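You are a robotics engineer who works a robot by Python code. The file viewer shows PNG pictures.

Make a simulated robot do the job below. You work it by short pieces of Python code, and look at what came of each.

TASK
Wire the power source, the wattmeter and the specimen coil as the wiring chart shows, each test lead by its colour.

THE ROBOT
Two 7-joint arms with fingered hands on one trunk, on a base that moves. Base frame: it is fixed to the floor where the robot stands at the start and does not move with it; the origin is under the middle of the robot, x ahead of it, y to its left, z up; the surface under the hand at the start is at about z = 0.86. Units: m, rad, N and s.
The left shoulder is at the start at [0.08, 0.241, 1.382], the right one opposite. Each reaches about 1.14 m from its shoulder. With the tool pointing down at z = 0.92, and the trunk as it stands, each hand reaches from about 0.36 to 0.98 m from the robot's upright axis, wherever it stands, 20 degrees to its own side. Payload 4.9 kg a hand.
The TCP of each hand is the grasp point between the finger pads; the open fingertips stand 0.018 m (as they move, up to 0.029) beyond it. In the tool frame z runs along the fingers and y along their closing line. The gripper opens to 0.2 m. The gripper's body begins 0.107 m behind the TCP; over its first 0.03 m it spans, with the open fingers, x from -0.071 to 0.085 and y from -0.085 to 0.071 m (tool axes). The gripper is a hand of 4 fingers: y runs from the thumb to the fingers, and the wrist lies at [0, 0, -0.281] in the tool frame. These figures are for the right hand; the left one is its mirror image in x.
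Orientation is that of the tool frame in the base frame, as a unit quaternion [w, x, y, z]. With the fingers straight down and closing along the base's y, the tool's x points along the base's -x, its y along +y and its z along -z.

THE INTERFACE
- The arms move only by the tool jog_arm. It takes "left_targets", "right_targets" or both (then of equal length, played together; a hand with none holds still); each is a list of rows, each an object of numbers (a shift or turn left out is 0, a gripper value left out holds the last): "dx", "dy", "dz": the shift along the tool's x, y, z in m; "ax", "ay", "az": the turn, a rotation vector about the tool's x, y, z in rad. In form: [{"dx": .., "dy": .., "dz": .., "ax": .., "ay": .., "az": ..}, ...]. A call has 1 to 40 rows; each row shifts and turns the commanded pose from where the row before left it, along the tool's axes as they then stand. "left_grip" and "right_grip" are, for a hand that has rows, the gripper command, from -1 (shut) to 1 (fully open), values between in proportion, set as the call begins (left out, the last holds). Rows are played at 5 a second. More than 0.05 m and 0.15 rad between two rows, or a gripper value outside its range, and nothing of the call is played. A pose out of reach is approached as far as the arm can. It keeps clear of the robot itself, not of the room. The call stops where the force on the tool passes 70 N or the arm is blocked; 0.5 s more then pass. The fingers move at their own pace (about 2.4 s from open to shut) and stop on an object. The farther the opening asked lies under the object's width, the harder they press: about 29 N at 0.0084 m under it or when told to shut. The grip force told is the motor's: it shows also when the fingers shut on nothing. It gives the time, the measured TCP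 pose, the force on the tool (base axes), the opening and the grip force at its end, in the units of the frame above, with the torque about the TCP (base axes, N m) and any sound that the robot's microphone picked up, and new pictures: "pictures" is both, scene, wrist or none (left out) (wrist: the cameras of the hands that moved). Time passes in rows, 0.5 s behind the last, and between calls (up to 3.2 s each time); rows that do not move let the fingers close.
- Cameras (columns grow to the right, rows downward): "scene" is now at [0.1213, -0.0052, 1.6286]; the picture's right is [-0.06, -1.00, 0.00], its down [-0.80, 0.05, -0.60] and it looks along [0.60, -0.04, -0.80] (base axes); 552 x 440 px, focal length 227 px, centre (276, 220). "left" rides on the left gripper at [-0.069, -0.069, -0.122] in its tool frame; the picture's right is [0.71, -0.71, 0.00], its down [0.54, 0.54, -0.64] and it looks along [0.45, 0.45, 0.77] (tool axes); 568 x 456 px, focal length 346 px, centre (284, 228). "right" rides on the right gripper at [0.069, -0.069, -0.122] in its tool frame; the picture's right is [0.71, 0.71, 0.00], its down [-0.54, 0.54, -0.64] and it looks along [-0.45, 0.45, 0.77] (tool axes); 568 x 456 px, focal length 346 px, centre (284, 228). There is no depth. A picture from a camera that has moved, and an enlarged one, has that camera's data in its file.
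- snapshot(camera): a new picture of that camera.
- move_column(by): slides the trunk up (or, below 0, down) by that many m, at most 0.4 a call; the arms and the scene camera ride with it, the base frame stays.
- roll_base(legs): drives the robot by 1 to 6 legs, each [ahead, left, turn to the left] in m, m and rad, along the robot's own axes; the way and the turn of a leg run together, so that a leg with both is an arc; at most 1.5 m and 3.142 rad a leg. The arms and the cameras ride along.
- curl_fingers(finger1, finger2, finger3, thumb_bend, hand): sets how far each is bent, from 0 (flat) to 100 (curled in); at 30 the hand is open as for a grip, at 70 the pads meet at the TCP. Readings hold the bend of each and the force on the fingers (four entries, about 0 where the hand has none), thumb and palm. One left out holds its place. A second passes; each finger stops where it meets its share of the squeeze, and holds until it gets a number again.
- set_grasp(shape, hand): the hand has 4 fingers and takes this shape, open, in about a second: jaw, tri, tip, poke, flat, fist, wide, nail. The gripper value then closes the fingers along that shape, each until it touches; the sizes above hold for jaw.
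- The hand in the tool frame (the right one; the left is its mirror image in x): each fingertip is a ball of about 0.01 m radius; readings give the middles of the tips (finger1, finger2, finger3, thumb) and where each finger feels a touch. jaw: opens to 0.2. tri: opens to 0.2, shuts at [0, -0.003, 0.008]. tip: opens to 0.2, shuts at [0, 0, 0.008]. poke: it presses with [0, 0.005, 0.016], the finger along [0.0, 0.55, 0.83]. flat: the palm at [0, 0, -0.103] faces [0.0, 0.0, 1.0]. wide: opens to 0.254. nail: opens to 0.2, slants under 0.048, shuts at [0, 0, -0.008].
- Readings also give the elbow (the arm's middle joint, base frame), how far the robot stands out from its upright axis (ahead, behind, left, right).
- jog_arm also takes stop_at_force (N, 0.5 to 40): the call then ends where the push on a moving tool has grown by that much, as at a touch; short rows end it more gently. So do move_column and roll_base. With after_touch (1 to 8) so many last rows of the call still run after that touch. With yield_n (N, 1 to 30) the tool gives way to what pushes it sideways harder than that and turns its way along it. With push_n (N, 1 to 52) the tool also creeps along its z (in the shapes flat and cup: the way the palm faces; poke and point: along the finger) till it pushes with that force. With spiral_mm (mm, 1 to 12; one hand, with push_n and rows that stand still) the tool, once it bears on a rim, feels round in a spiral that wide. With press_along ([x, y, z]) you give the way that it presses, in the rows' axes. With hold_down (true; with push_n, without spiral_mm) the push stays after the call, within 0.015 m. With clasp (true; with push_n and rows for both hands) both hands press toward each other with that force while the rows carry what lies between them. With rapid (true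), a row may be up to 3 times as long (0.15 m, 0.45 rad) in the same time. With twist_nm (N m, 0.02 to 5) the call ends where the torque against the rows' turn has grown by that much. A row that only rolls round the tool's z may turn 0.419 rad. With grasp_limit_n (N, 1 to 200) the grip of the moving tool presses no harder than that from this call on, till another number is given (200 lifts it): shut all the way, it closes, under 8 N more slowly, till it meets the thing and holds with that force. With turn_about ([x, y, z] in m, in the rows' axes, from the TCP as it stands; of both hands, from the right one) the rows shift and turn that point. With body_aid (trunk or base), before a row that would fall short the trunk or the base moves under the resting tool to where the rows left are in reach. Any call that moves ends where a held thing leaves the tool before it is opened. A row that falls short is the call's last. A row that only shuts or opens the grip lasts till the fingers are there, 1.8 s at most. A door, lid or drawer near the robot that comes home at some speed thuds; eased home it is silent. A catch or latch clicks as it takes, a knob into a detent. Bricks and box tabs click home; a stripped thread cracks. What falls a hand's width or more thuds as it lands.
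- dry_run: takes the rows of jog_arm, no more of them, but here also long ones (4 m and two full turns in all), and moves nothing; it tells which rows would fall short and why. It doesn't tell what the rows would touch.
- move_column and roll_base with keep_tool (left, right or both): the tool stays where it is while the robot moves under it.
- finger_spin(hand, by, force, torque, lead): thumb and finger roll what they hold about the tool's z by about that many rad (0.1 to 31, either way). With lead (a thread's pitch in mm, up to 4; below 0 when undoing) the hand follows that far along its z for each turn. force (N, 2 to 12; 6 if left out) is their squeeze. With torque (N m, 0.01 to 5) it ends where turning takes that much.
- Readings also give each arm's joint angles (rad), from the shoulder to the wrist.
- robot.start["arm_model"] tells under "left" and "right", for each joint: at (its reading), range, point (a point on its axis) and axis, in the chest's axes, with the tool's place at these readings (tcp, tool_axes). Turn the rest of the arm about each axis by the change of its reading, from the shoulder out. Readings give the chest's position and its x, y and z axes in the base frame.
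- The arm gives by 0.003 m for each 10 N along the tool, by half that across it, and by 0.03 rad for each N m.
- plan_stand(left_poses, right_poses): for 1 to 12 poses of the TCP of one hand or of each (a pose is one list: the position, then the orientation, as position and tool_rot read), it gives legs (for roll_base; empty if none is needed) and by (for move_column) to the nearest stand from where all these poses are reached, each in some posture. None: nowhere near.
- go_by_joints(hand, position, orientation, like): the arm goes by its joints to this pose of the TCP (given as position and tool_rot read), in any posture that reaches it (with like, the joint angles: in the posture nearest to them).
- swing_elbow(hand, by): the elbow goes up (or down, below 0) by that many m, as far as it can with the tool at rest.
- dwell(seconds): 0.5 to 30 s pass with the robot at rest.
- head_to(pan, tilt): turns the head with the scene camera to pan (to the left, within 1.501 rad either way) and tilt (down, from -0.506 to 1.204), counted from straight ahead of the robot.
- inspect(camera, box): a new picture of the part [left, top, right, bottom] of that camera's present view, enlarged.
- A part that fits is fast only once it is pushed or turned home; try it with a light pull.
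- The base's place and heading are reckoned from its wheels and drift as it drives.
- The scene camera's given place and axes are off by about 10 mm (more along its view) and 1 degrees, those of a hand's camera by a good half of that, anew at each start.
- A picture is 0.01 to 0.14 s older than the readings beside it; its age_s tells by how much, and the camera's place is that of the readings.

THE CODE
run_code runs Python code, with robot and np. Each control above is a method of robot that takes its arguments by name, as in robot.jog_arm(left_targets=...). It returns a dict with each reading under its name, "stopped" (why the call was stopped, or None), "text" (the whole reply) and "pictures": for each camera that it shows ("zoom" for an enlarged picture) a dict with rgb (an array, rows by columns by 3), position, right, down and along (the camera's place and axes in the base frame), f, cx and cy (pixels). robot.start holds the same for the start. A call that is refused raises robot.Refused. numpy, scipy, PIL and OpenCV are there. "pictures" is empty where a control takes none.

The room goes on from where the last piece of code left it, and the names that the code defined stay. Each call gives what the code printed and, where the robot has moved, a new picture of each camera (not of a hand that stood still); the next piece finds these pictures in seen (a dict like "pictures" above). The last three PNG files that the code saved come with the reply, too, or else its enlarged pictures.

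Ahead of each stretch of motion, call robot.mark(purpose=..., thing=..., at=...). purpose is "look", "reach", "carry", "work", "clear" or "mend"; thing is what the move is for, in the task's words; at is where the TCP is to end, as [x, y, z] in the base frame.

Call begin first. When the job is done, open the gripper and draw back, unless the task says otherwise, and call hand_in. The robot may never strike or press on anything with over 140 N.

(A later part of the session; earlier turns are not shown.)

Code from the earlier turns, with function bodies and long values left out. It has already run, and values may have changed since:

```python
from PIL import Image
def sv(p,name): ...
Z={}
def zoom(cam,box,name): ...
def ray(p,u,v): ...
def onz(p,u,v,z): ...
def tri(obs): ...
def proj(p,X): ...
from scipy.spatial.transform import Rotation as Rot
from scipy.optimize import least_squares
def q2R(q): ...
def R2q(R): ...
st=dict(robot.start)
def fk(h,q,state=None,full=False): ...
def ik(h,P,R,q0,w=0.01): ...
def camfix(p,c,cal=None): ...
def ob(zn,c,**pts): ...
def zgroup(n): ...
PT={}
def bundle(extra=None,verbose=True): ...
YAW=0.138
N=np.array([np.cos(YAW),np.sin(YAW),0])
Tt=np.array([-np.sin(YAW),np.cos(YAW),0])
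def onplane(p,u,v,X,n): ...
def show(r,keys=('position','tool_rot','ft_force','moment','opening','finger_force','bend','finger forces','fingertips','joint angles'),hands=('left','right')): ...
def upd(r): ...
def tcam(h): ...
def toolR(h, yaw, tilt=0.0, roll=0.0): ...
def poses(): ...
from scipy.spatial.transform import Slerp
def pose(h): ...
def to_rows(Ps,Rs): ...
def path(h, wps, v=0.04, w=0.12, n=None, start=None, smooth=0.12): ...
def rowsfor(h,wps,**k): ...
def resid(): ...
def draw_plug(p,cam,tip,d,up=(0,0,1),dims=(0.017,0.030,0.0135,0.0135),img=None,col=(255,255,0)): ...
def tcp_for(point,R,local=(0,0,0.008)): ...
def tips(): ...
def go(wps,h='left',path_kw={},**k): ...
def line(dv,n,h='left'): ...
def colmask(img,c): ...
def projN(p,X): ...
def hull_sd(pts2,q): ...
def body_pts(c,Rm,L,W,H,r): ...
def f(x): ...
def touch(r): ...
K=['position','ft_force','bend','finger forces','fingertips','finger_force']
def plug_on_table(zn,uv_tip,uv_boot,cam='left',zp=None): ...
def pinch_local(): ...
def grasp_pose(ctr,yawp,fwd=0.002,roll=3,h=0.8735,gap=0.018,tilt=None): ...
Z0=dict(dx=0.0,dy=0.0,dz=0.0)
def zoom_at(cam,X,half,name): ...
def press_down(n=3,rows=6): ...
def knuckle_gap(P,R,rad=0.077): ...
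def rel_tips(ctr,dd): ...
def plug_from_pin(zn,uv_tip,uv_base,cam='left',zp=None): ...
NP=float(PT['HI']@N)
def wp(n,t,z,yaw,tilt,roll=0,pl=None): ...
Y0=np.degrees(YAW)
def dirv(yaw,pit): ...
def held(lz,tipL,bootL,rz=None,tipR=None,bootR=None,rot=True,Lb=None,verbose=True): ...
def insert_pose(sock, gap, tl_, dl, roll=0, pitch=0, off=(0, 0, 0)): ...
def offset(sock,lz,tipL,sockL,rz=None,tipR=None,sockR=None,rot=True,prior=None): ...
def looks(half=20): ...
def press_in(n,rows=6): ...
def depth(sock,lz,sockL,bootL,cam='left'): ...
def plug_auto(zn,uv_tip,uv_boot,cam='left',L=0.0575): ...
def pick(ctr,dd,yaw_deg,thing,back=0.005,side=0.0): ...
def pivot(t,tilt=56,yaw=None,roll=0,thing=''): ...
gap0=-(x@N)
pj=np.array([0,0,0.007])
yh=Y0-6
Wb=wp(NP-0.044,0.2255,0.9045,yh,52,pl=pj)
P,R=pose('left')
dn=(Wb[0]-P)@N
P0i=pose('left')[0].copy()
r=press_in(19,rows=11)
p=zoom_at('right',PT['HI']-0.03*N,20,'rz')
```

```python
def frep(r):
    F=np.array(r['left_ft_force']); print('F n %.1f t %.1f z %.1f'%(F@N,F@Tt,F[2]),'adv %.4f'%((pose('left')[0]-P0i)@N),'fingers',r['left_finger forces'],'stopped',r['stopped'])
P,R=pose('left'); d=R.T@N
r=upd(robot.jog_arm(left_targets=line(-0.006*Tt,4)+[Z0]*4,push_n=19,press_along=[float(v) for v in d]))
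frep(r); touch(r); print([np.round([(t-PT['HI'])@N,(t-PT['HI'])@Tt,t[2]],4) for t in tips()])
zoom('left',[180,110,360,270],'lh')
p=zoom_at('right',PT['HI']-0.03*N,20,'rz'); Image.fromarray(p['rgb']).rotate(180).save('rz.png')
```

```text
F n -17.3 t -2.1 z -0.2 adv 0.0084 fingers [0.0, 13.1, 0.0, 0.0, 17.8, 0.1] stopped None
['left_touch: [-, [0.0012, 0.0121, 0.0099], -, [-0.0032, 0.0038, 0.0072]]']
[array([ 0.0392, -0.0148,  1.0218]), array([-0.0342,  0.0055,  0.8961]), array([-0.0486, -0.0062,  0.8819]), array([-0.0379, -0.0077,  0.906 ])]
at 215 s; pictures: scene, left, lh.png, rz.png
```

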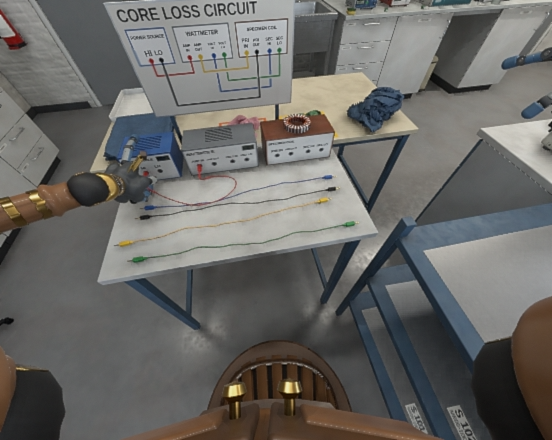

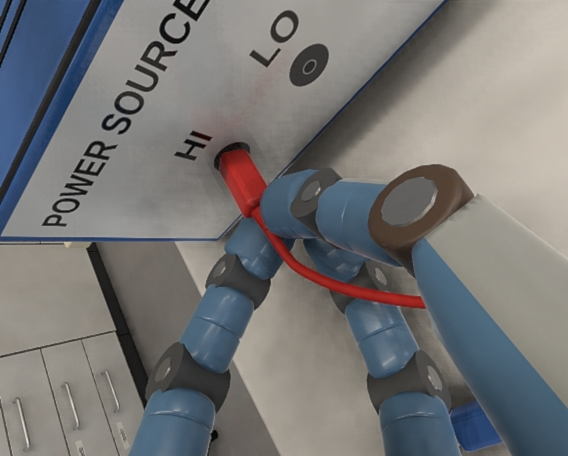

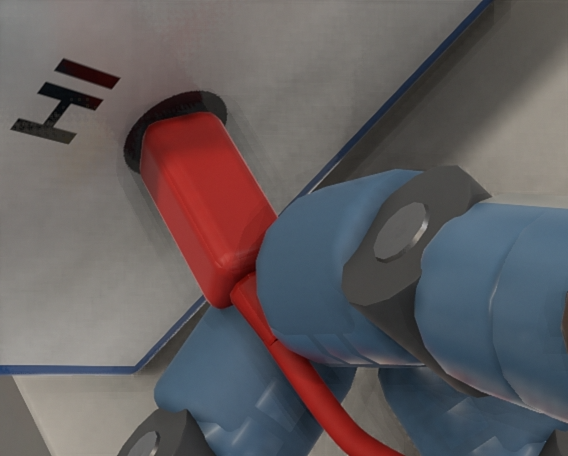

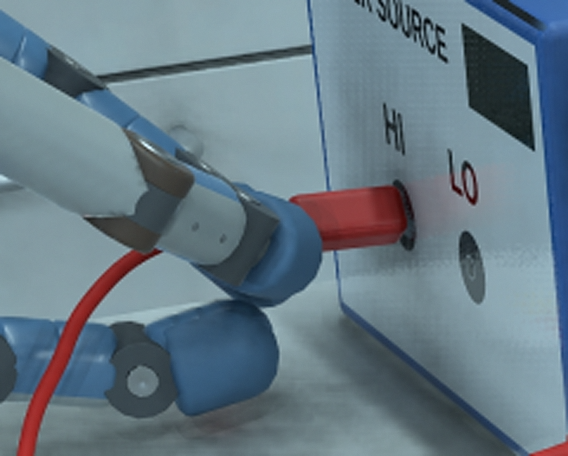

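```python
robot.mark(purpose='work',thing='red test lead in POWER HI (light pull to check)',at=list(map(float,pose('left')[0]-0.005*N)))
r=upd(robot.jog_arm(left_targets=line(-0.0115*N+0.001*Tt,5)+[Z0])); frep(r)
zoom('left',[180,90,360,250],'lh')
p=zoom_at('right',PT['HI']-0.03*N,20,'rz'); Image.fromarray(p['rgb']).rotate(180).save('rz.png')
# finger geometry in the nail pinch from an earlier hand-camera view (tool frame)
cam=dict(position=np.array([-0.069,-0.069,-0.122]),right=np.array([0.7071,-0.7071,0]),down=np.array([0.543,0.543,-0.64]),along=np.array([0.4526,0.4526,0.768]),f=346,cx=284,cy=228)
for nm,uv in dict(f2dip=(198,277),f2pip=(129,385),thdip=(357,157),thpip=(502,140),thdipflip=(341,190)).items():
    print(nm,[np.round(onplane(cam,*uv,np.array([x0,0,0]),np.array([1.,0,0])),4) for x0 in (-0.009,-0.012)])
```

```text
F n 5.5 t -3.5 z 0.3 adv 0.0065 fingers [0.0, 7.8, 0.0, 0.0, 4.4, 0.0] stopped None
f2dip [array([-0.009 ,  0.0506, -0.0071]), array([-0.012 ,  0.0446, -0.0129])]
f2pip [array([-0.009 ,  0.0904, -0.047 ]), array([-0.012 ,  0.0825, -0.0508])]
thdip [array([-0.009 , -0.0455, -0.012 ]), array([-0.012 , -0.0467, -0.0175])]
thpip [array([-0.009 , -0.0793, -0.0485]), array([-0.012 , -0.0788, -0.0522])]
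thdipflip [array([-0.009 , -0.0364, -0.0233]), array([-0.012 , -0.0381, -0.0282])]
at 217 s; pictures: scene, lh.png, rz.png
```

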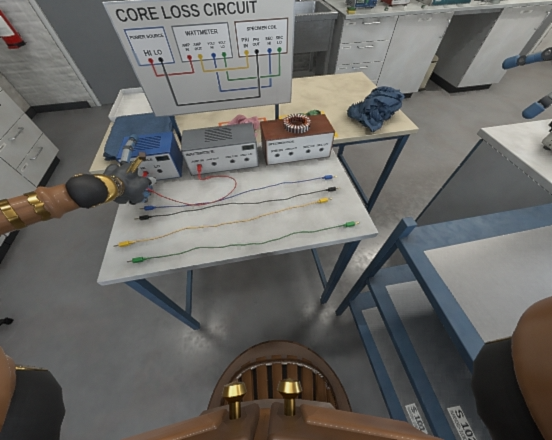

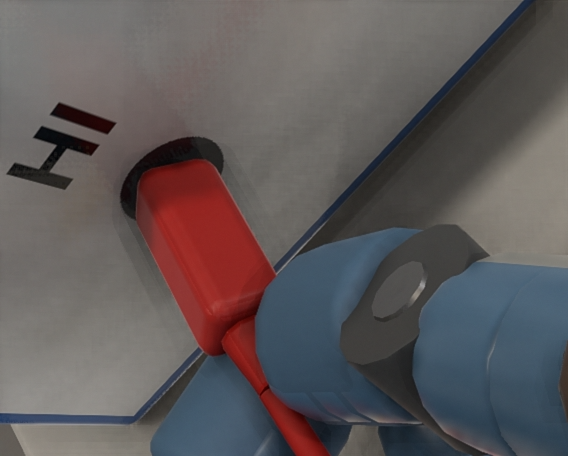

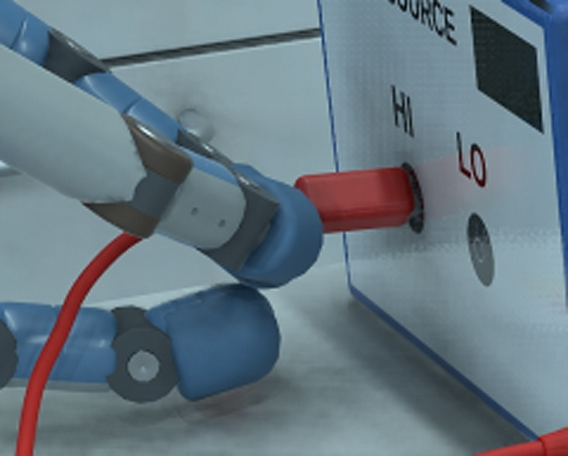

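```python
p=zoom('scene',[95,190,195,270],'sc')
a=camfix(Z['sc'],'scene')
for nm,(n,t) in dict(blue=(.675,.215),black=(.633,.222),yellow=(.539,.267),green=(.473,.217)).items():
    print(nm,np.round(proj(a,n*N+t*Tt+[0,0,0.8667])))
```

```text
blue [293. 100.]
black [271. 154.]
yellow [162. 298.]
green [236. 387.]
at 217 s; pictures: sc.png
```

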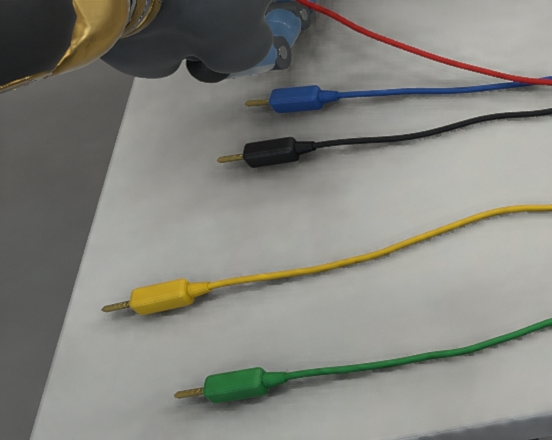

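```python
cy_,dy_,yy_=plug_on_table('sc',(102,309),(211,288),'scene')
robot.mark(purpose='clear',thing='red test lead in POWER HI',at=list(map(float,wp(NP-0.13,0.255,0.99,30,35,pl=pj)[0])))
r=upd(robot.curl_fingers(finger2=60,thumb_bend=58,hand='left'))
r=go([wp(NP-0.058,0.245,0.910,yh,52,pl=pj),wp(NP-0.075,0.25,0.955,yh+3,50,pl=pj),wp(NP-0.14,0.255,0.99,35,32,pl=pj)],path_kw=dict(v=0.022))
show(r,hands=['left'],keys=K); touch(r)
Wh=wp(cy_@N,cy_@Tt-0.005,0.895,np.degrees(yy_),0)
robot.mark(purpose='reach',thing='yellow test lead (first plug)',at=list(map(float,Wh[0])))
r=go([wp(0.60,0.26,0.975,70,10),Wh],left_grip=-0.76,grasp_limit_n=200,path_kw=dict(v=0.025))
show(r,hands=['left'],keys=K+['opening','shape']); touch(r)
zoom_at('left',cy_,70,'lp')
```

```text
plug [0.4979 0.3381 0.8667] yaw 100.1 len 0.0578 n,t 0.5396 0.2664
rows 11 stopped None err [-0.0004 -0.0006  0.0004] [-0.001  0.006 -0.002] F [0.7, -0.7, -0.7]
t 220.4 stopped None
  left position [0.6324, 0.343, 0.9963]
  left ft_force [0.7, -0.7, -0.7]
  left bend [10.0, 60.0, 64.0, 57.0]
  left finger forces [0.0, 0.0, 0.0, 0.0, 0.0, 0.0]
  left fingertips [[-0.139, 0.0003, -0.0095], [0.0008, 0.0352, 0.0083], [0.0255, 0.0004, 0.0083], [0.0002, -0.0416, 0.0085]]
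  left finger_force 0.1
[]
rows 13 stopped None err [ 0.0007 -0.0017 -0.0002] [ 0.002 -0.004  0.001] F [0.0, -0.7, -0.2]
t 223.4 stopped None
  left position [0.4993, 0.3314, 0.8873]
  left ft_force [0.0, -0.7, -0.2]
  left bend [0.0, 71.0, 0.0, 60.0]
  left finger forces [0.1, 0.0, 0.0, 0.0, 0.0, 0.1]
  left fingertips [[-0.1457, 0.0001, -0.013], [0.0003, 0.0221, -0.0075], [0.1462, -0.0006, -0.0136], [0.0003, -0.0216, -0.0083]]
  left finger_force 0.1
  left opening 0.0241
  left shape nail
[]
at 223 s; pictures: scene, left, lp.png
```

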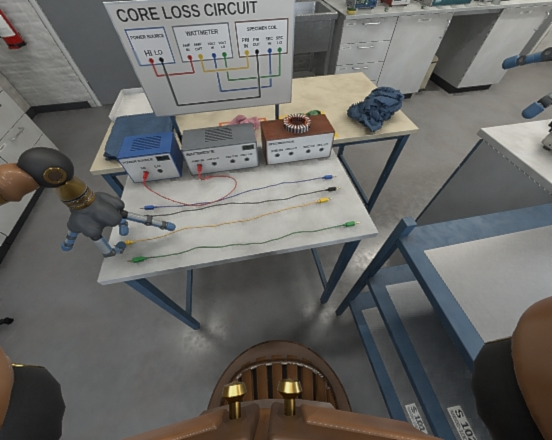

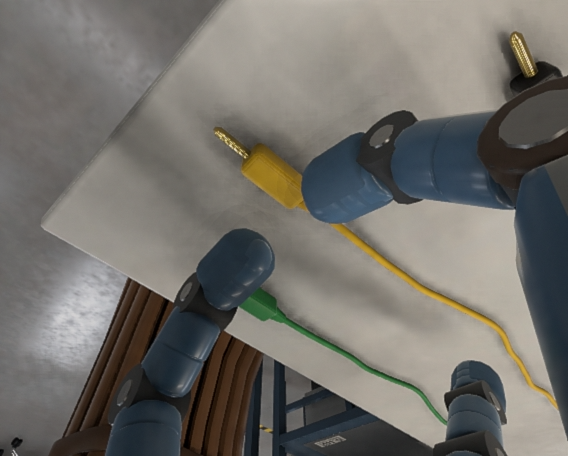

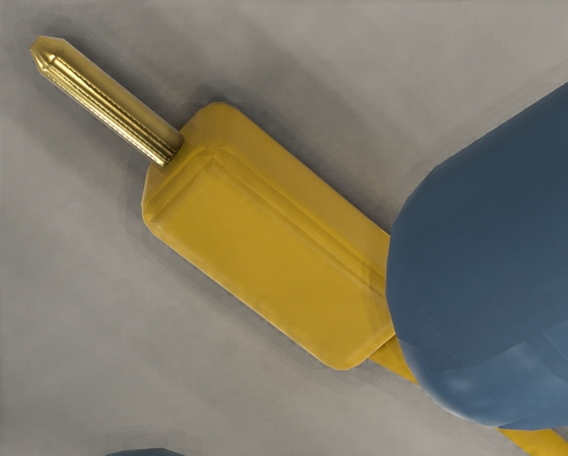

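```python
c1,d1,y1=plug_from_pin('lp',(34,42),(174,153)); print(c1-cy_, rel_tips(c1,d1))
```

```text
plug [0.4971 0.3371 0.8667] yaw 102.0 pin 0.0175
[-0.0008 -0.0009  0.    ] [array([-0.0056,  0.0212,  0.8947]), array([-0.0071, -0.0225,  0.8957])]
at 223 s; pictures: none, as the robot has not moved
```

```python
cc=(c1+cy_)/2; dd=dirv(np.radians(101),0)
r=pick(cc,dd,101,'yellow test lead (first plug)')
zoom('left',[190,130,370,290],'lh')
```

```text
rows 6 stopped None err [-0.0007  0.0024  0.0001] [0.006 0.001 0.002] F [0.6, -0.4, -0.6]
[array([-0.0029,  0.0224,  0.8718]), array([-0.0028, -0.0213,  0.8726])]
press [-0.1, 0.3, 3.4] [0.4976, 0.3352, 0.8613] [0.1, 1.6, 0.1, 0.1, 2.1, 0.0]
t 227.5 stopped None
  left position [0.497, 0.3331, 0.8628]
  left ft_force [0.4, -1.3, 2.2]
  left bend [13.0, 73.0, 11.0, 63.0]
  left finger forces [0.0, 3.6, 2.4, 0.0, 3.6, 0.0]
  left fingertips [[-0.1335, -0.0001, -0.0031], [0.0004, 0.0147, -0.0082], [0.1379, 0.0008, -0.0061], [0.0, -0.0136, -0.0089]]
  left finger_force 5.2
  left opening 0.0109
['left_touch: [-, [0.0007, 0.0067, -0.0087], [0.1375, 0.0001, 0.0023], [0.0002, -0.0058, -0.0088]]']
[array([-0.0047,  0.016 ,  0.871 ]), array([-0.0043, -0.0123,  0.8717])]
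at 228 s; pictures: scene, left, lh.png
```

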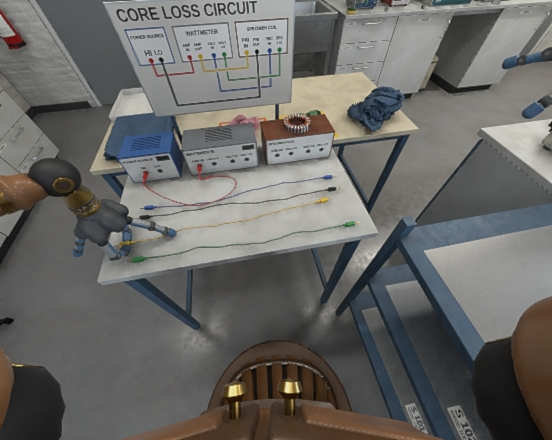

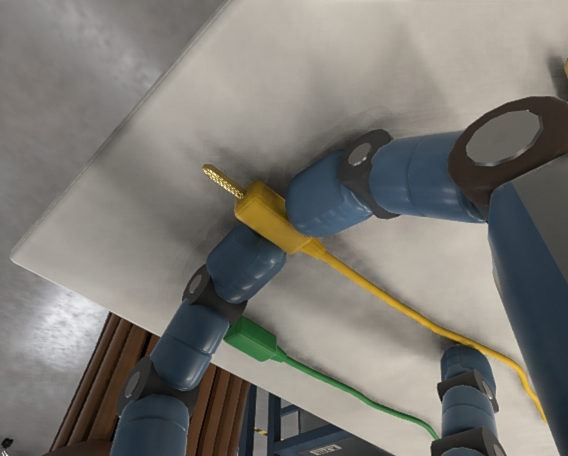

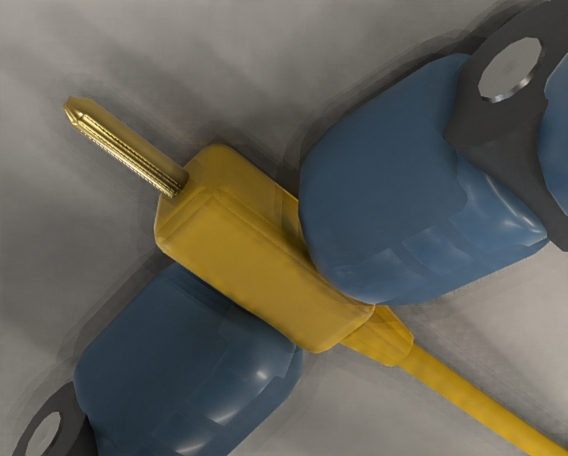

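```python
def lift(h=0.024):
    r=upd(robot.jog_arm(left_targets=line([0,0,h],3))); print('lift',r['left_finger forces'],r['left_opening'],np.linalg.norm(tips()[1]-tips()[3])); return r
We=wp(NP+0.011,0.14,1.012,Y0,56)
robot.mark(purpose='carry',thing='yellow test lead (first plug) to wattmeter AMP OUT',at=list(map(float,We[0])))
r=lift()
if r['left_opening']>0.004 and r['left_finger forces'][1]>1.5:
    r=go([wp(0.59,0.225,0.965,68,20),wp(0.71,0.16,1.02,22,46),We],path_kw=dict(v=0.025))
    show(r,hands=['left'],keys=K+['opening']); touch(r); print(tips())
zoom('left',[190,130,370,290],'lh')
```

```text
lift [0.1, 3.6, 0.0, 0.0, 3.5, 0.0] 0.0109 0.028311481769769633
rows 21 stopped None err [-0.0006 -0.0001 -0.0001] [ 0.002 -0.004  0.004] F [0.2, 0.1, 0.4]
t 233.4 stopped None
  left position [0.8068, 0.2534, 1.0077]
  left ft_force [0.2, 0.1, 0.4]
  left bend [22.0, 73.0, 21.0, 63.0]
  left finger forces [0.0, 3.7, 0.0, 0.0, 3.6, 0.1]
  left fingertips [[-0.1214, 0.0001, 0.0039], [0.0004, 0.0147, -0.0082], [0.1231, -0.0003, 0.003], [0.0, -0.0136, -0.0089]]
  left finger_force 5.0
  left opening 0.0108
['left_touch: [-, [0.0002, 0.0072, -0.0086], -, [-0.0002, -0.0062, -0.009]]']
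[array([0.8768, 0.2633, 1.1064]), array([0.7978, 0.267 , 1.0119]), array([0.7415, 0.244 , 0.9037]), array([0.8014, 0.2389, 1.0126])]
at 233 s; pictures: scene, left, lh.png
```

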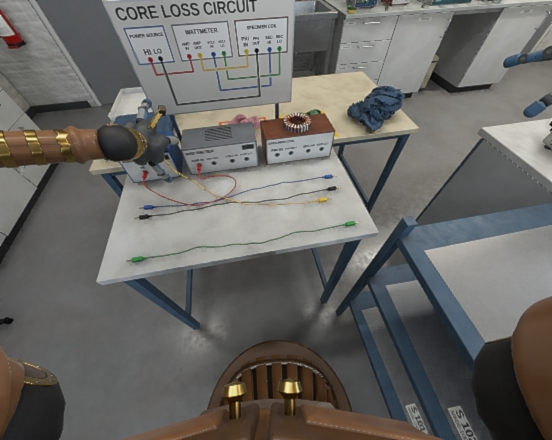

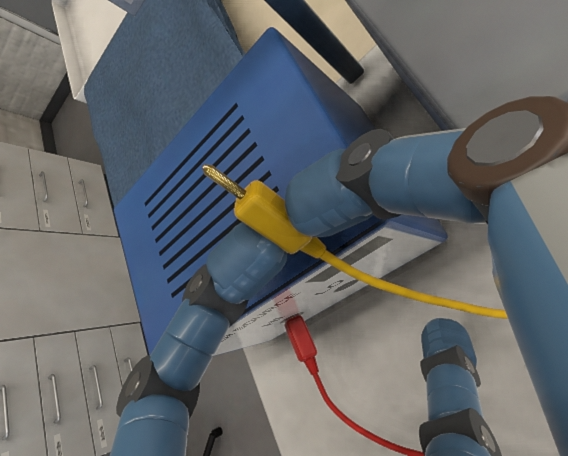

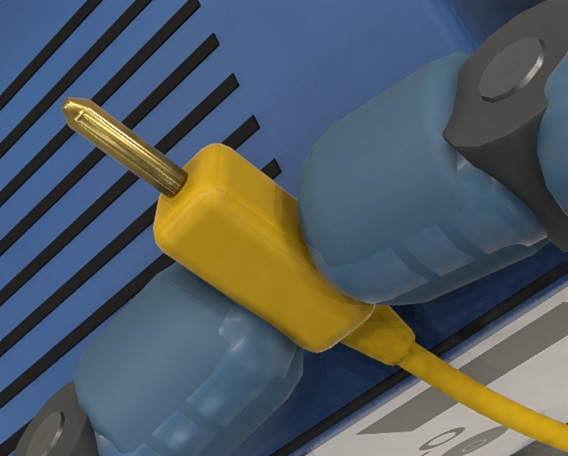

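```python
r=pivot(0.14,56,thing='yellow test lead (first plug)')
zoom('left',[190,130,370,290],'lh')
p=zoom_at('right',(tips()[1]+tips()[3])/2,20,'rz'); Image.fromarray(p['rgb']).rotate(180).save('rz.png')
```

```text
rows 11 stopped stopped in row 11 (left hand): the force on the tool changed by as much as was asked; the commanded pose now lies on the row's line, as far along as the tool got err [-0.0007 -0.0008  0.005 ] [ 0.002 -0.001 -0.005] F [1.0, 0.6, 2.4]
t 236.1 stopped stopped in row 11 (left hand): the force on the tool changed by as much as was asked; the commanded pose now lies on the row's line, as far along as the tool got
  left position [0.8275, 0.2556, 0.9848]
  left ft_force [1.0, 0.6, 2.4]
  left bend [22.0, 74.0, 21.0, 63.0]
  left finger forces [0.1, 3.0, 0.1, 0.0, 5.2, 0.0]
  left fingertips [[-0.1214, 0.0001, 0.0039], [0.0001, 0.0137, -0.0096], [0.1231, -0.0003, 0.003], [0.0, -0.0131, -0.0079]]
  left finger_force 4.7
  left opening 0.0104
['left_touch: [-, [-0.0009, 0.0071, -0.005], -, [0.0018, -0.0057, -0.0044]]']
[array([0.8979, 0.2649, 1.0833]), array([0.8177, 0.2681, 0.9901]), array([0.7619, 0.2468, 0.881 ]), array([0.8227, 0.2417, 0.9892])]
at 236 s; pictures: scene, left, lh.png, rz.png
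```

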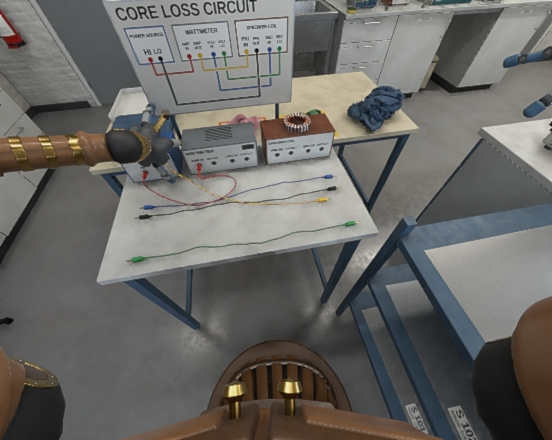

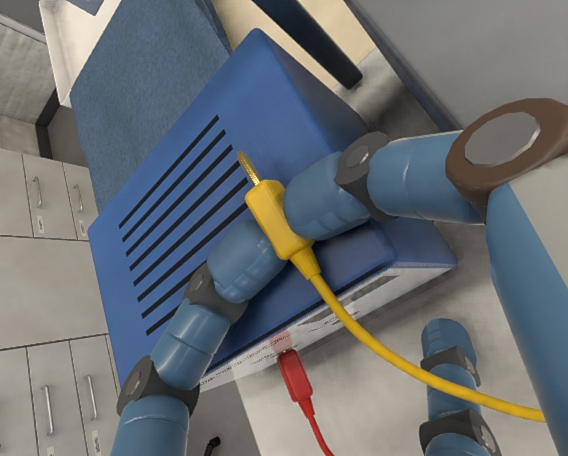

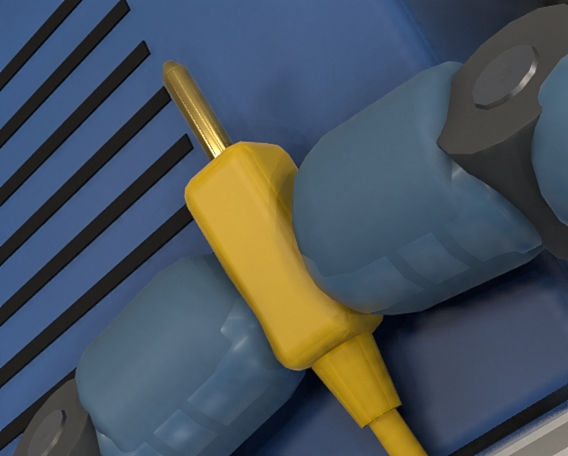

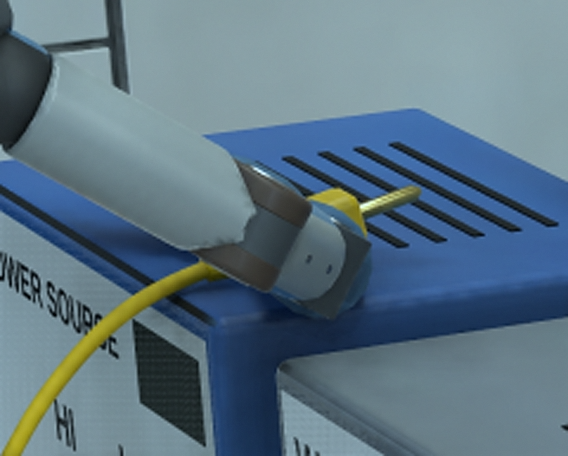

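```python
tl_,dl=held('lh',(170,63),(382,418),'rz',(420,191),(208,268))
```

```text
tip [0.8553 0.2595 0.9964] yaw 7.7 pitch 10.9 | pinch behind tip 0.036 off axis [-0.      0.0001  0.    ] | rel tilt 45.2 res [-0.3  0.4  0.3 -0.6 -0.3 -0.4  0.  -2.6  0.3]
  right cam offset px [ -7.4 -11.5]
at 236 s; pictures: none, as the robot has not moved
```

```python
Wc=wp(NP-0.056,0.115,0.992,Y0,47)
robot.mark(purpose='carry',thing='yellow test lead (first plug) to wattmeter AMP OUT',at=list(map(float,Wc[0])))
r=go([wp(NP+0.015,0.14,1.003,Y0,54),wp(NP-0.025,0.13,1.002,Y0,49),Wc],path_kw=dict(v=0.014),grasp_limit_n=30)
show(r,hands=['left'],keys=K+['opening']); touch(r); print(np.linalg.norm(tips()[1]-tips()[3]))
zoom('left',[190,130,370,290],'lh0')
if r['left_finger forces'][1]>8:
    r=upd(robot.curl_fingers(finger1=0,finger3=69,hand='left')); show(r,hands=['left'],keys=K); touch(r)
    r=upd(robot.dwell(seconds=1.5)); show(r,hands=['left'],keys=K); touch(r)
zoom('left',[190,130,370,290],'lh')
p=zoom_at('right',(tips()[1]+tips()[3])/2,25,'rz'); Image.fromarray(p['rgb']).rotate(180).save('rz.png')
```

```text
rows 10 stopped None err [-0.0008  0.0004 -0.0013] [0.001 0.002 0.   ] F [-0.1, -0.5, 0.6]
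t 238.4 stopped None
  left position [0.743, 0.2198, 0.9856]
  left ft_force [-0.1, -0.5, 0.6]
  left bend [26.0, 74.0, 26.0, 64.0]
  left finger forces [0.0, 22.9, 0.0, 0.1, 22.9, 0.0]
  left fingertips [[-0.1147, -0.0002, 0.006], [0.0001, 0.0137, -0.0096], [0.116, 0.0006, 0.0057], [0.0009, -0.0119, -0.0092]]
  left finger_force 29.3
  left opening 0.0083
['left_touch: [-, [-0.0008, 0.0078, -0.001], -, [-0.0013, -0.0047, -0.0007]]']
0.025615620234536566
t 239.5 stopped None
  left position [0.7431, 0.2198, 0.9857]
  left ft_force [0.3, 0.0, 0.1]
  left bend [5.0, 73.0, 43.0, 64.0]
  left finger forces [0.0, 23.6, 0.1, 0.0, 23.5, 0.1]
  left fingertips [[-0.1407, 0.0005, -0.01], [-0.0003, 0.0143, -0.0082], [0.0741, 0.0005, 0.0158], [-0.0008, -0.0118, -0.0082]]
  left finger_force 23.4
['left_touch: [-, [-0.001, 0.0083, -0.0005], -, [-0.0014, -0.0047, -0.0011]]']
t 241.0 stopped None
  left position [0.7431, 0.2198, 0.9857]
  left ft_force [0.5, 0.7, -0.1]
  left bend [5.0, 73.0, 45.0, 64.0]
  left finger forces [0.0, 23.5, 0.0, 0.0, 23.6, 0.0]
  left fingertips [[-0.1407, 0.0005, -0.01], [-0.0003, 0.0143, -0.0082], [0.0696, 0.0005, 0.0163], [-0.0008, -0.0118, -0.0082]]
  left finger_force 23.0
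['left_touch: [-, [-0.0011, 0.0078, -0.0005], -, [-0.0012, -0.0049, -0.0009]]']
at 241 s; pictures: scene, left, lh0.png, lh.png, rz.png
```

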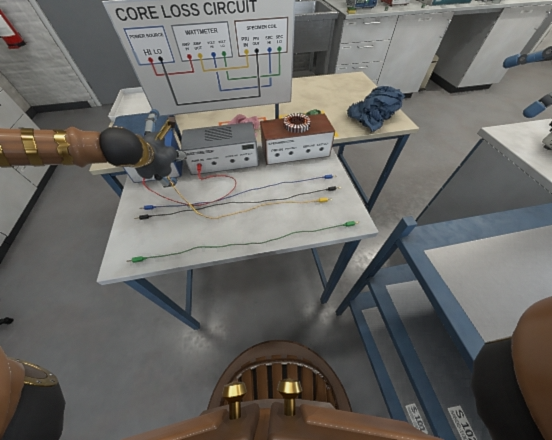

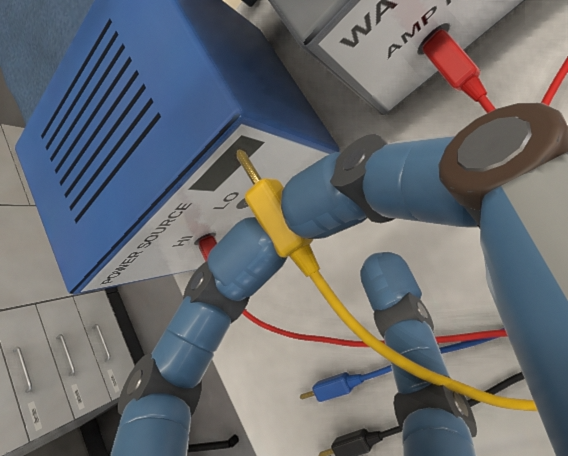

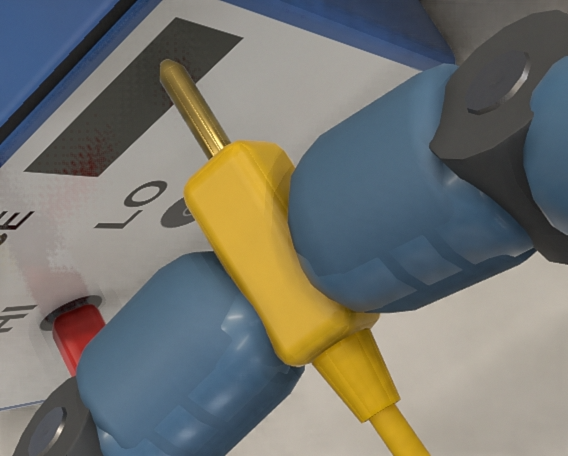

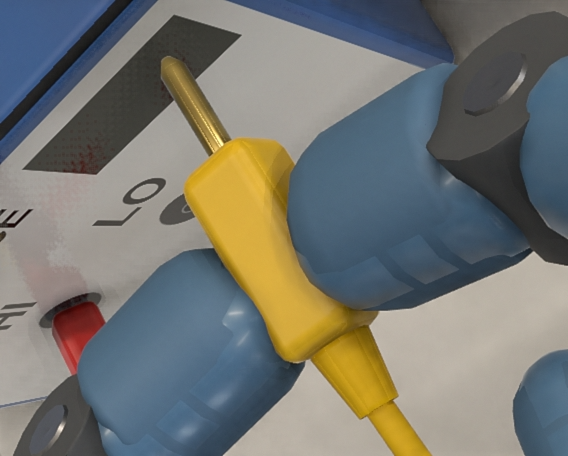

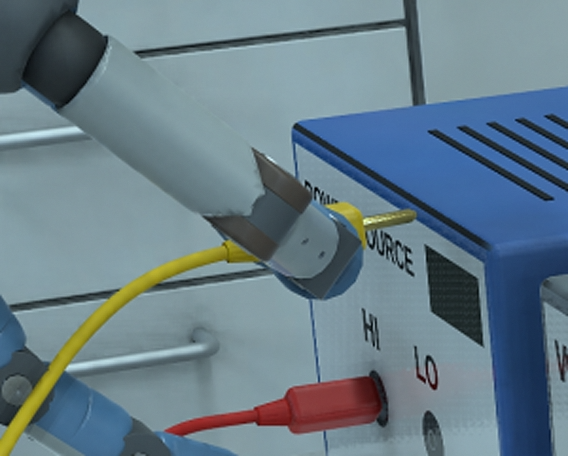

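```python
tl_,dl=held('lh',(166,59),(378,408),'rz',(416,215),(226,251))
r=upd(robot.curl_fingers(finger3=69,hand='left')); show(r,hands=['left'],keys=K); touch(r)
Wi=insert_pose('AOUT',0.020,tl_,dl,19,pitch=0.5)
Wm=(Wi[0]+[0,0,0.05],Wi[1])
robot.mark(purpose='carry',thing='yellow test lead (first plug) to wattmeter AMP OUT',at=list(map(float,Wi[0])))
P,R=pose('left')
r=go([((P+Wm[0])/2+[0,0,0.018],Slerp([0,1],Rot.from_matrix([R,Wm[1]]))(0.5).as_matrix()),Wm],path_kw=dict(v=0.012))
show(r,hands=['left'],keys=K); touch(r); print(tips())
zoom('left',[190,130,370,290],'lh')
p=zoom_at('right',(tips()[1]+tips()[3])/2-[0,0,0.02],35,'rz'); Image.fromarray(p['rgb']).rotate(180).save('rz.png')
```

```text
tip [0.7749 0.225  0.9909] yaw 8.0 pitch 2.2 | pinch behind tip 0.0377 off axis [-0.0002  0.0004  0.0023] | rel tilt 44.6 res [-0.1  0.2 -0.2 -0.2 -0.7 -0.1  0.8 -1.   0.1]
  right cam offset px [-5.8 -8. ]
t 242.0 stopped None
  left position [0.7431, 0.2198, 0.9857]
  left ft_force [0.6, 0.4, -0.8]
  left bend [5.0, 73.0, 55.0, 64.0]
  left finger forces [0.0, 23.5, 0.0, 0.0, 23.5, 0.0]
  left fingertips [[-0.1407, 0.0005, -0.01], [-0.0003, 0.0143, -0.0082], [0.0411, 0.0005, 0.0159], [-0.0008, -0.0118, -0.0082]]
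  left finger_force 23.6
['left_touch: [-, [-0.0011, 0.0088, -0.0001], -, [-0.0008, -0.0052, -0.0011]]']
rows 15 stopped None err [-0.0014 -0.0003  0.0003] [-0.004 -0.001  0.001] F [0.7, 0.5, 1.0]
t 245.5 stopped None
  left position [0.7587, 0.0831, 0.9498]
  left ft_force [0.7, 0.5, 1.0]
  left bend [5.0, 73.0, 58.0, 63.0]
  left finger forces [0.0, 25.4, 0.0, 0.0, 25.8, 0.1]
  left fingertips [[-0.1407, 0.0005, -0.01], [-0.0002, 0.0156, -0.0069], [0.0361, 0.0004, 0.0149], [0.0001, -0.0079, -0.0115]]
  left finger_force 25.3
['left_touch: [-, [0.0004, 0.0102, -0.0083], -, [0.0003, -0.0031, -0.0098]]']
[array([0.8547, 0.0625, 1.0511]), array([0.7521, 0.0955, 0.9596]), array([0.7423, 0.0929, 0.9158]), array([0.752 , 0.072 , 0.9549])]
at 246 s; pictures: scene, left, lh.png, rz.png
```

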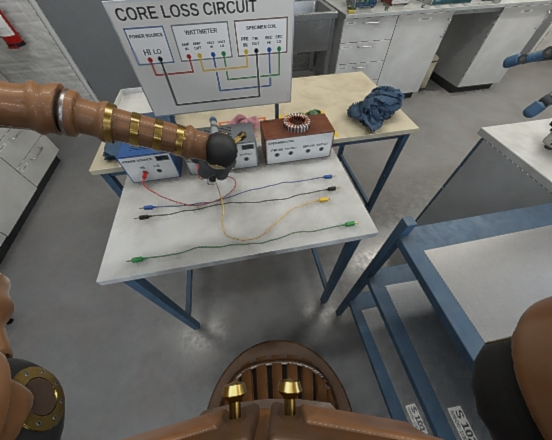

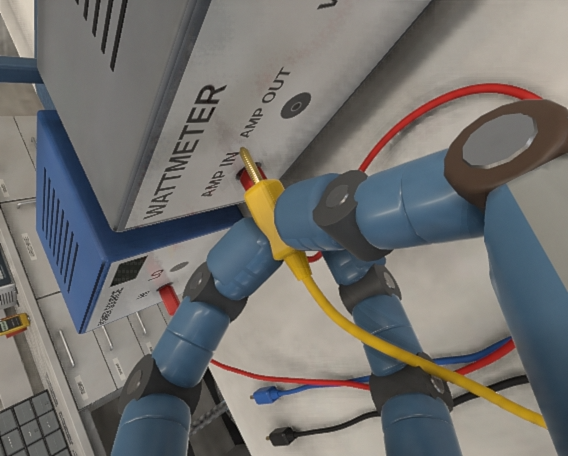

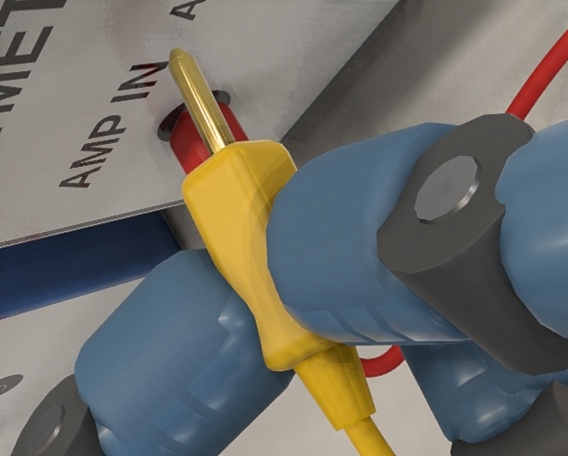

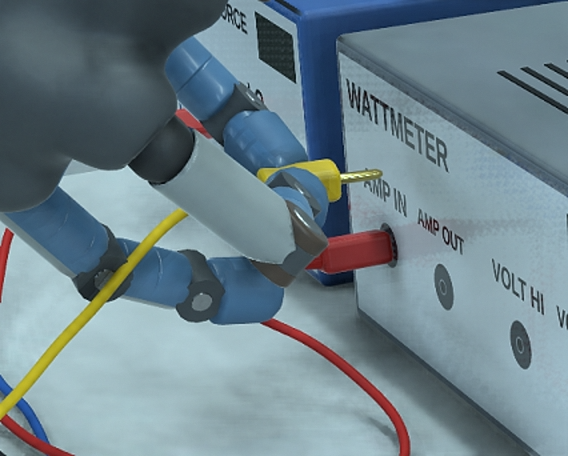

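```python
r=upd(robot.curl_fingers(finger3=70,hand='left')); show(r,hands=['left'],keys=K); touch(r); print(tips())
zoom('left',[190,130,370,290],'lh')
p=zoom_at('right',(tips()[1]+tips()[3])/2,22,'rz'); Image.fromarray(p['rgb']).rotate(180).save('rz.png')
```

```text
t 250.2 stopped None
  left position [0.7588, 0.0831, 0.95]
  left ft_force [0.1, 0.2, -0.2]
  left bend [5.0, 73.0, 64.0, 63.0]
  left finger forces [0.0, 25.8, 0.0, 0.0, 25.6, 0.0]
  left fingertips [[-0.1407, 0.0005, -0.01], [-0.0002, 0.0156, -0.0069], [0.0198, -0.0001, 0.0121], [0.0001, -0.0079, -0.0115]]
  left finger_force 26.0
['left_touch: [-, [0.0004, 0.0095, -0.0073], -, [0.0, -0.0035, -0.0095]]']
[array([0.8548, 0.0624, 1.0512]), array([0.7522, 0.0954, 0.9598]), array([0.7524, 0.0895, 0.9286]), array([0.7521, 0.072 , 0.955 ])]
at 251 s; pictures: scene, lh.png, rz.png
```

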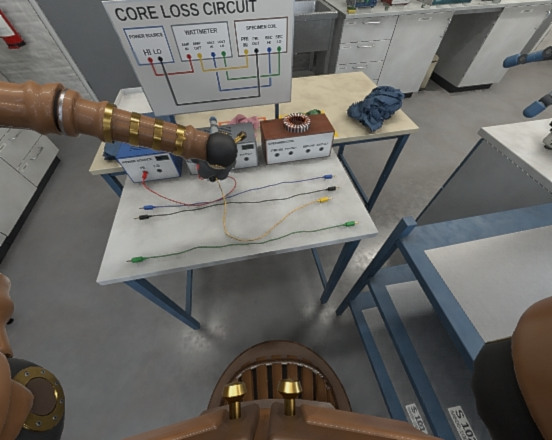

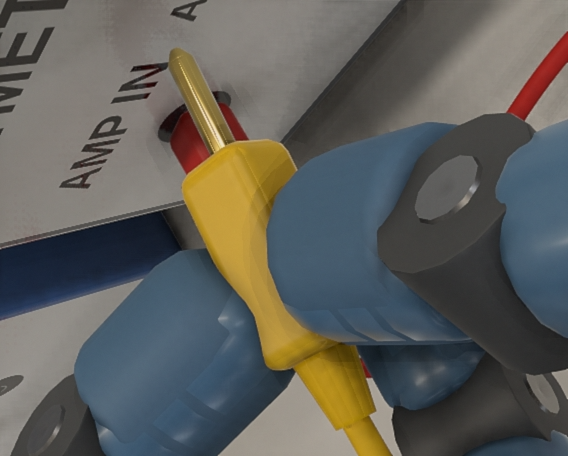

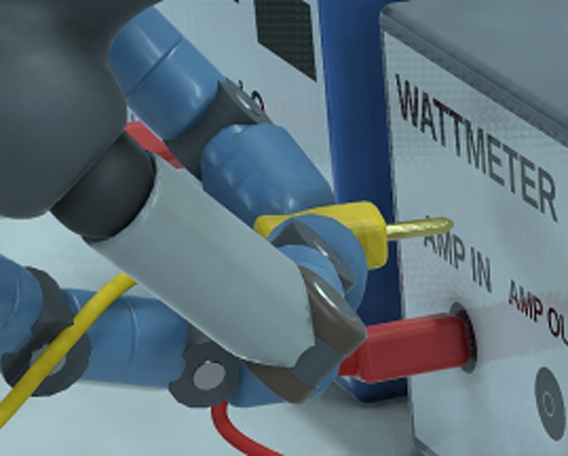

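```python
tl_,dl=held('lh',(175,49),(356,421),'rz',(453,224),(240,253))
Wi=insert_pose('AOUT',0.007,tl_,dl,19,pitch=0.0)
print(np.degrees(Rot.from_matrix(Wi[1]@pose('left')[1].T).as_rotvec()),knuckle_gap(*Wi),[np.round(Wi[0]+Wi[1]@np.array(t),4) for t in st['left_fingertips']])
robot.mark(purpose='carry',thing='yellow test lead (first plug) to wattmeter AMP OUT',at=list(map(float,Wi[0])))
r=go([(Wi[0]-0.006*N+[0,0,0.010],Wi[1]),Wi],path_kw=dict(v=0.005),stop_at_force=4)
show(r,hands=['left'],keys=K); touch(r); print(tips())
def looks2(sock,half=20):
    p=zoom_at('right',PT[sock]-0.015*N,half,'rz'); Image.fromarray(p['rgb']).rotate(180).save('rz.png')
    P,R=pose('left'); zoom_at('left',(P+R@tl_+PT[sock])/2,45,'lt')
looks2('AOUT')
```

```text
tip [0.7914 0.0865 0.9547] yaw 7.0 pitch -3.7 | pinch behind tip 0.0394 off axis [-0.0002  0.002   0.0002] | rel tilt 48.3 res [-1.4  2.4  1.3 -3.4 -2.1  0.9  0.7 -9.4 -2.5]
  right cam offset px [ -6.  -11.5]
[ 0.6998 -3.6436  0.9241] 0.06119163814620178 [array([0.8626, 0.0648, 1.004 ]), array([0.7655, 0.0973, 0.9066]), array([0.7678, 0.0918, 0.8754]), array([0.766 , 0.0739, 0.9016])]
rows 14 stopped None err [0.0012 0.0008 0.    ] [-0.004  0.005  0.002] F [0.4, -0.3, -1.2]
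t 254.0 stopped None
  left position [0.7741, 0.086, 0.8971]
  left ft_force [0.4, -0.3, -1.2]
  left bend [5.0, 73.0, 66.0, 63.0]
  left finger forces [0.0, 25.5, 0.1, 0.0, 25.7, 0.1]
  left fingertips [[-0.1407, 0.0005, -0.01], [-0.0002, 0.0156, -0.0069], [0.0167, 0.0002, 0.0107], [0.0001, -0.0079, -0.0115]]
  left finger_force 25.4
['left_touch: [-, [-0.0004, 0.0097, -0.0086], -, [0.0004, -0.0026, -0.0099]]']
[array([0.8644, 0.0662, 1.0036]), array([0.7667, 0.0981, 0.9066]), array([0.77  , 0.0919, 0.8786]), array([0.7673, 0.0747, 0.9017])]
at 255 s; pictures: scene, left, rz.png, lt.png
```

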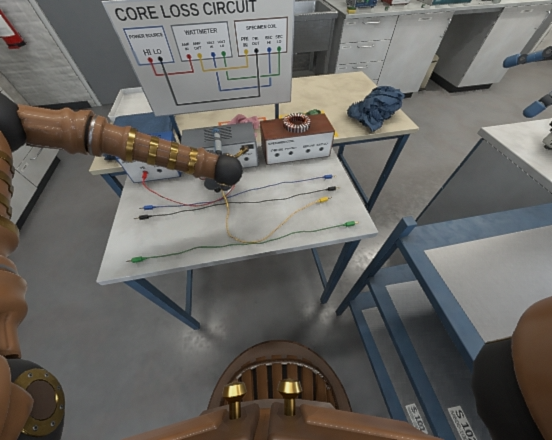

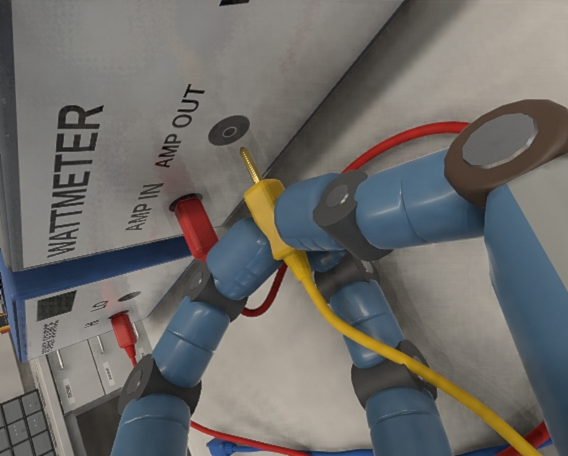

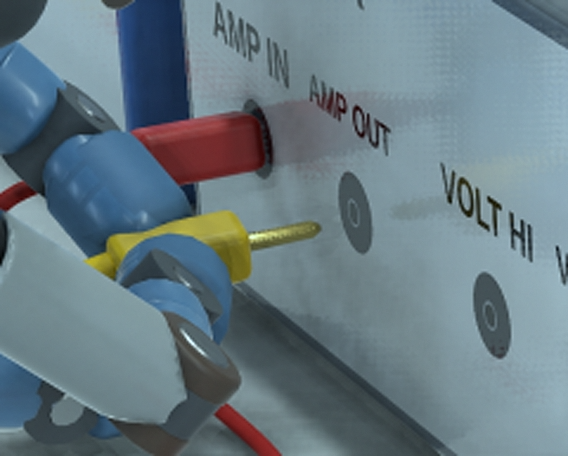

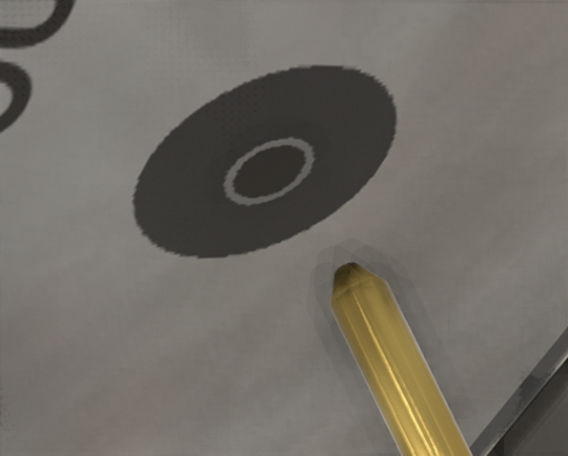

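```python
x=offset('AOUT','lt',(346,266),(269,172),'rz',(320,228),(354,214))
def pindir(sock,x,lz,tipL,backL,rz,tipR,backR):
    a=camfix(Z[lz],'left'); b=camfix(Z[rz],'right'); X=PT[sock]+x
    def un(v): v=np.array(v,float); return v/np.linalg.norm(v)
    def f(q):
        d=dirv(q[0],q[1]); ua=un(proj(a,X)-proj(a,X-0.02*d)); ub=-un(proj(b,X)-proj(b,X-0.02*d))
        oa=un(np.array(tipL)-backL); ob_=un(np.array(tipR)-backR)
        return [ua[0]*oa[1]-ua[1]*oa[0],ub[0]*ob_[1]-ub[1]*ob_[0]]
    s=least_squares(f,[YAW,0.0]); print('pin yaw err %.1f pitch %.1f'%(np.degrees(s.x[0]-YAW),np.degrees(s.x[1]))); return s.x
pindir('AOUT',x,'lt',(346,266),(437,455),'rz',(320,228),(88,266))
```

```text
socket seen at [ 0.0003 -0.0018  0.0006] px err [  4.5 -19.1]
tip - socket: n -0.0086  t -0.0012  z -0.0011 res [ 0.1  0.1 -0.1  0.1]
pin yaw err -0.3 pitch -1.8
at 255 s; pictures: none, as the robot has not moved
```

```python
b=camfix(Z['rz'],'right'); X=NP*N+0.073*Tt
print([np.round(np.array([567,455])-proj(b,X+[0,0,z]),1) for z in (0.93,0.88)], [np.round(np.array([567,455])-proj(b,PT['AIN']-s*N),1) for s in (0,0.03)])
def slide_in(sock,x,thing):
    global P0i,gap0
    P0i=pose('left')[0].copy(); gap0=-(x@N); corr=-(x-(x@N)*N)
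    robot.mark(purpose='work',thing=thing,at=list(map(float,P0i+corr+(gap0+0.0175)*N)))
    rows=line(corr+0.003*N,2)+line((gap0-0.003+0.0155)*N,7)
    r=upd(robot.jog_arm(left_targets=rows,stop_at_force=9)); print('gap0',round(gap0,4)); frep(r); touch(r); return r
r=slide_in('AOUT',x,'yellow test lead plug into wattmeter AMP OUT')
def looks3(sock):
    p=zoom_at('right',PT[sock]-0.015*N,20,'rz'); Image.fromarray(p['rgb']).rotate(180).save('rz.png')
    zoom('left',[180,130,380,306],'lh')
looks3('AOUT')
```

```text
[array([172.3, -26.7]), array([189.7, 180.7])] [array([247.5, 134.8]), array([123.7, 158.3])]
gap0 0.0086
F n -2.3 t -0.9 z 0.4 adv 0.0141 fingers [0.0, 27.2, 0.0, 0.0, 27.2, 0.1] stopped stopped in row 9 (left hand): the force on the tool changed by as much as was asked; the commanded pose now lies on the row's line, as far along as the tool got
['left_touch: [-, [0.0001, 0.0096, -0.0086], -, [-0.0005, -0.0029, -0.0095]]']
at 257 s; pictures: scene, left, rz.png, lh.png
```

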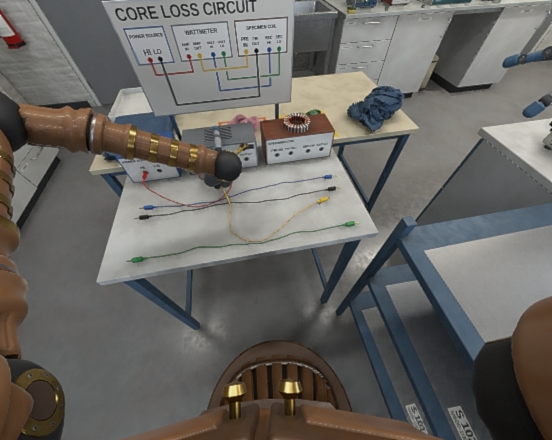

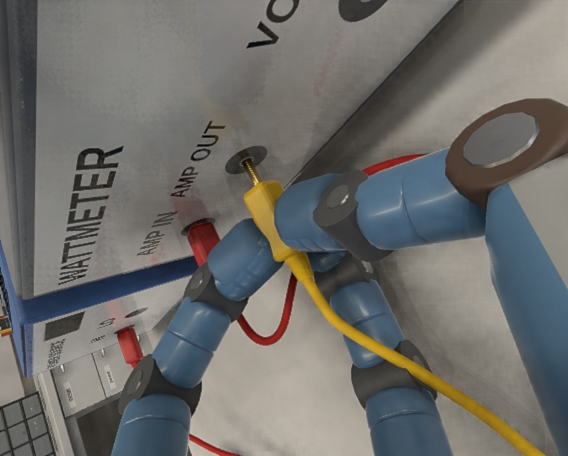

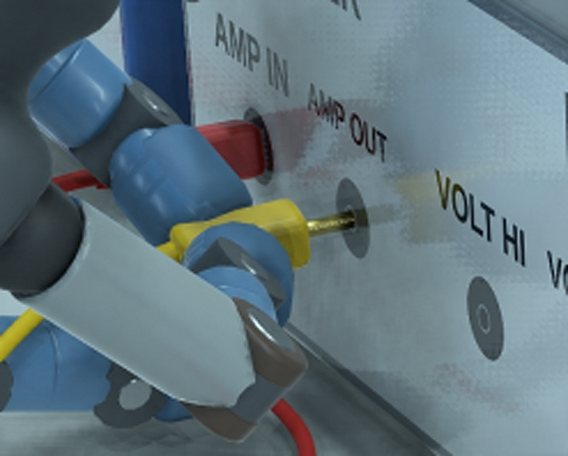

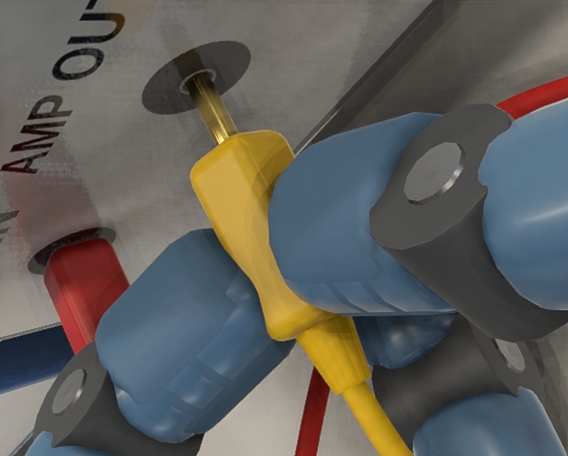

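```python
def press(n,rows=8,shift=None,**k):
    P,R=pose('left'); d=R.T@N
    rr=(line(shift,3) if shift is not None else [])+[Z0]*rows
    r=upd(robot.jog_arm(left_targets=rr,push_n=n,press_along=[float(v) for v in d],**k)); frep(r)
    if 'left_mean force' in r: F=np.array(r['left_mean force']); print('  mean n %.1f t %.1f z %.1f'%(F@N,F@Tt,F[2]),'moment',r['left_moment'])
    return r
r=press(17,8); touch(r); looks3('AOUT')
```

```text
F n -16.0 t -0.6 z 2.1 adv 0.0179 fingers [0.1, 30.3, 0.0, 0.1, 31.2, 0.0] stopped None
  mean n -12.9 t -0.3 z 1.3 moment [0.05, -0.1, 0.01]
['left_touch: [-, [-0.0005, 0.0103, -0.0069], -, [0.0021, -0.0031, -0.0096]]']
at 259 s; pictures: scene, left, rz.png, lh.png
```

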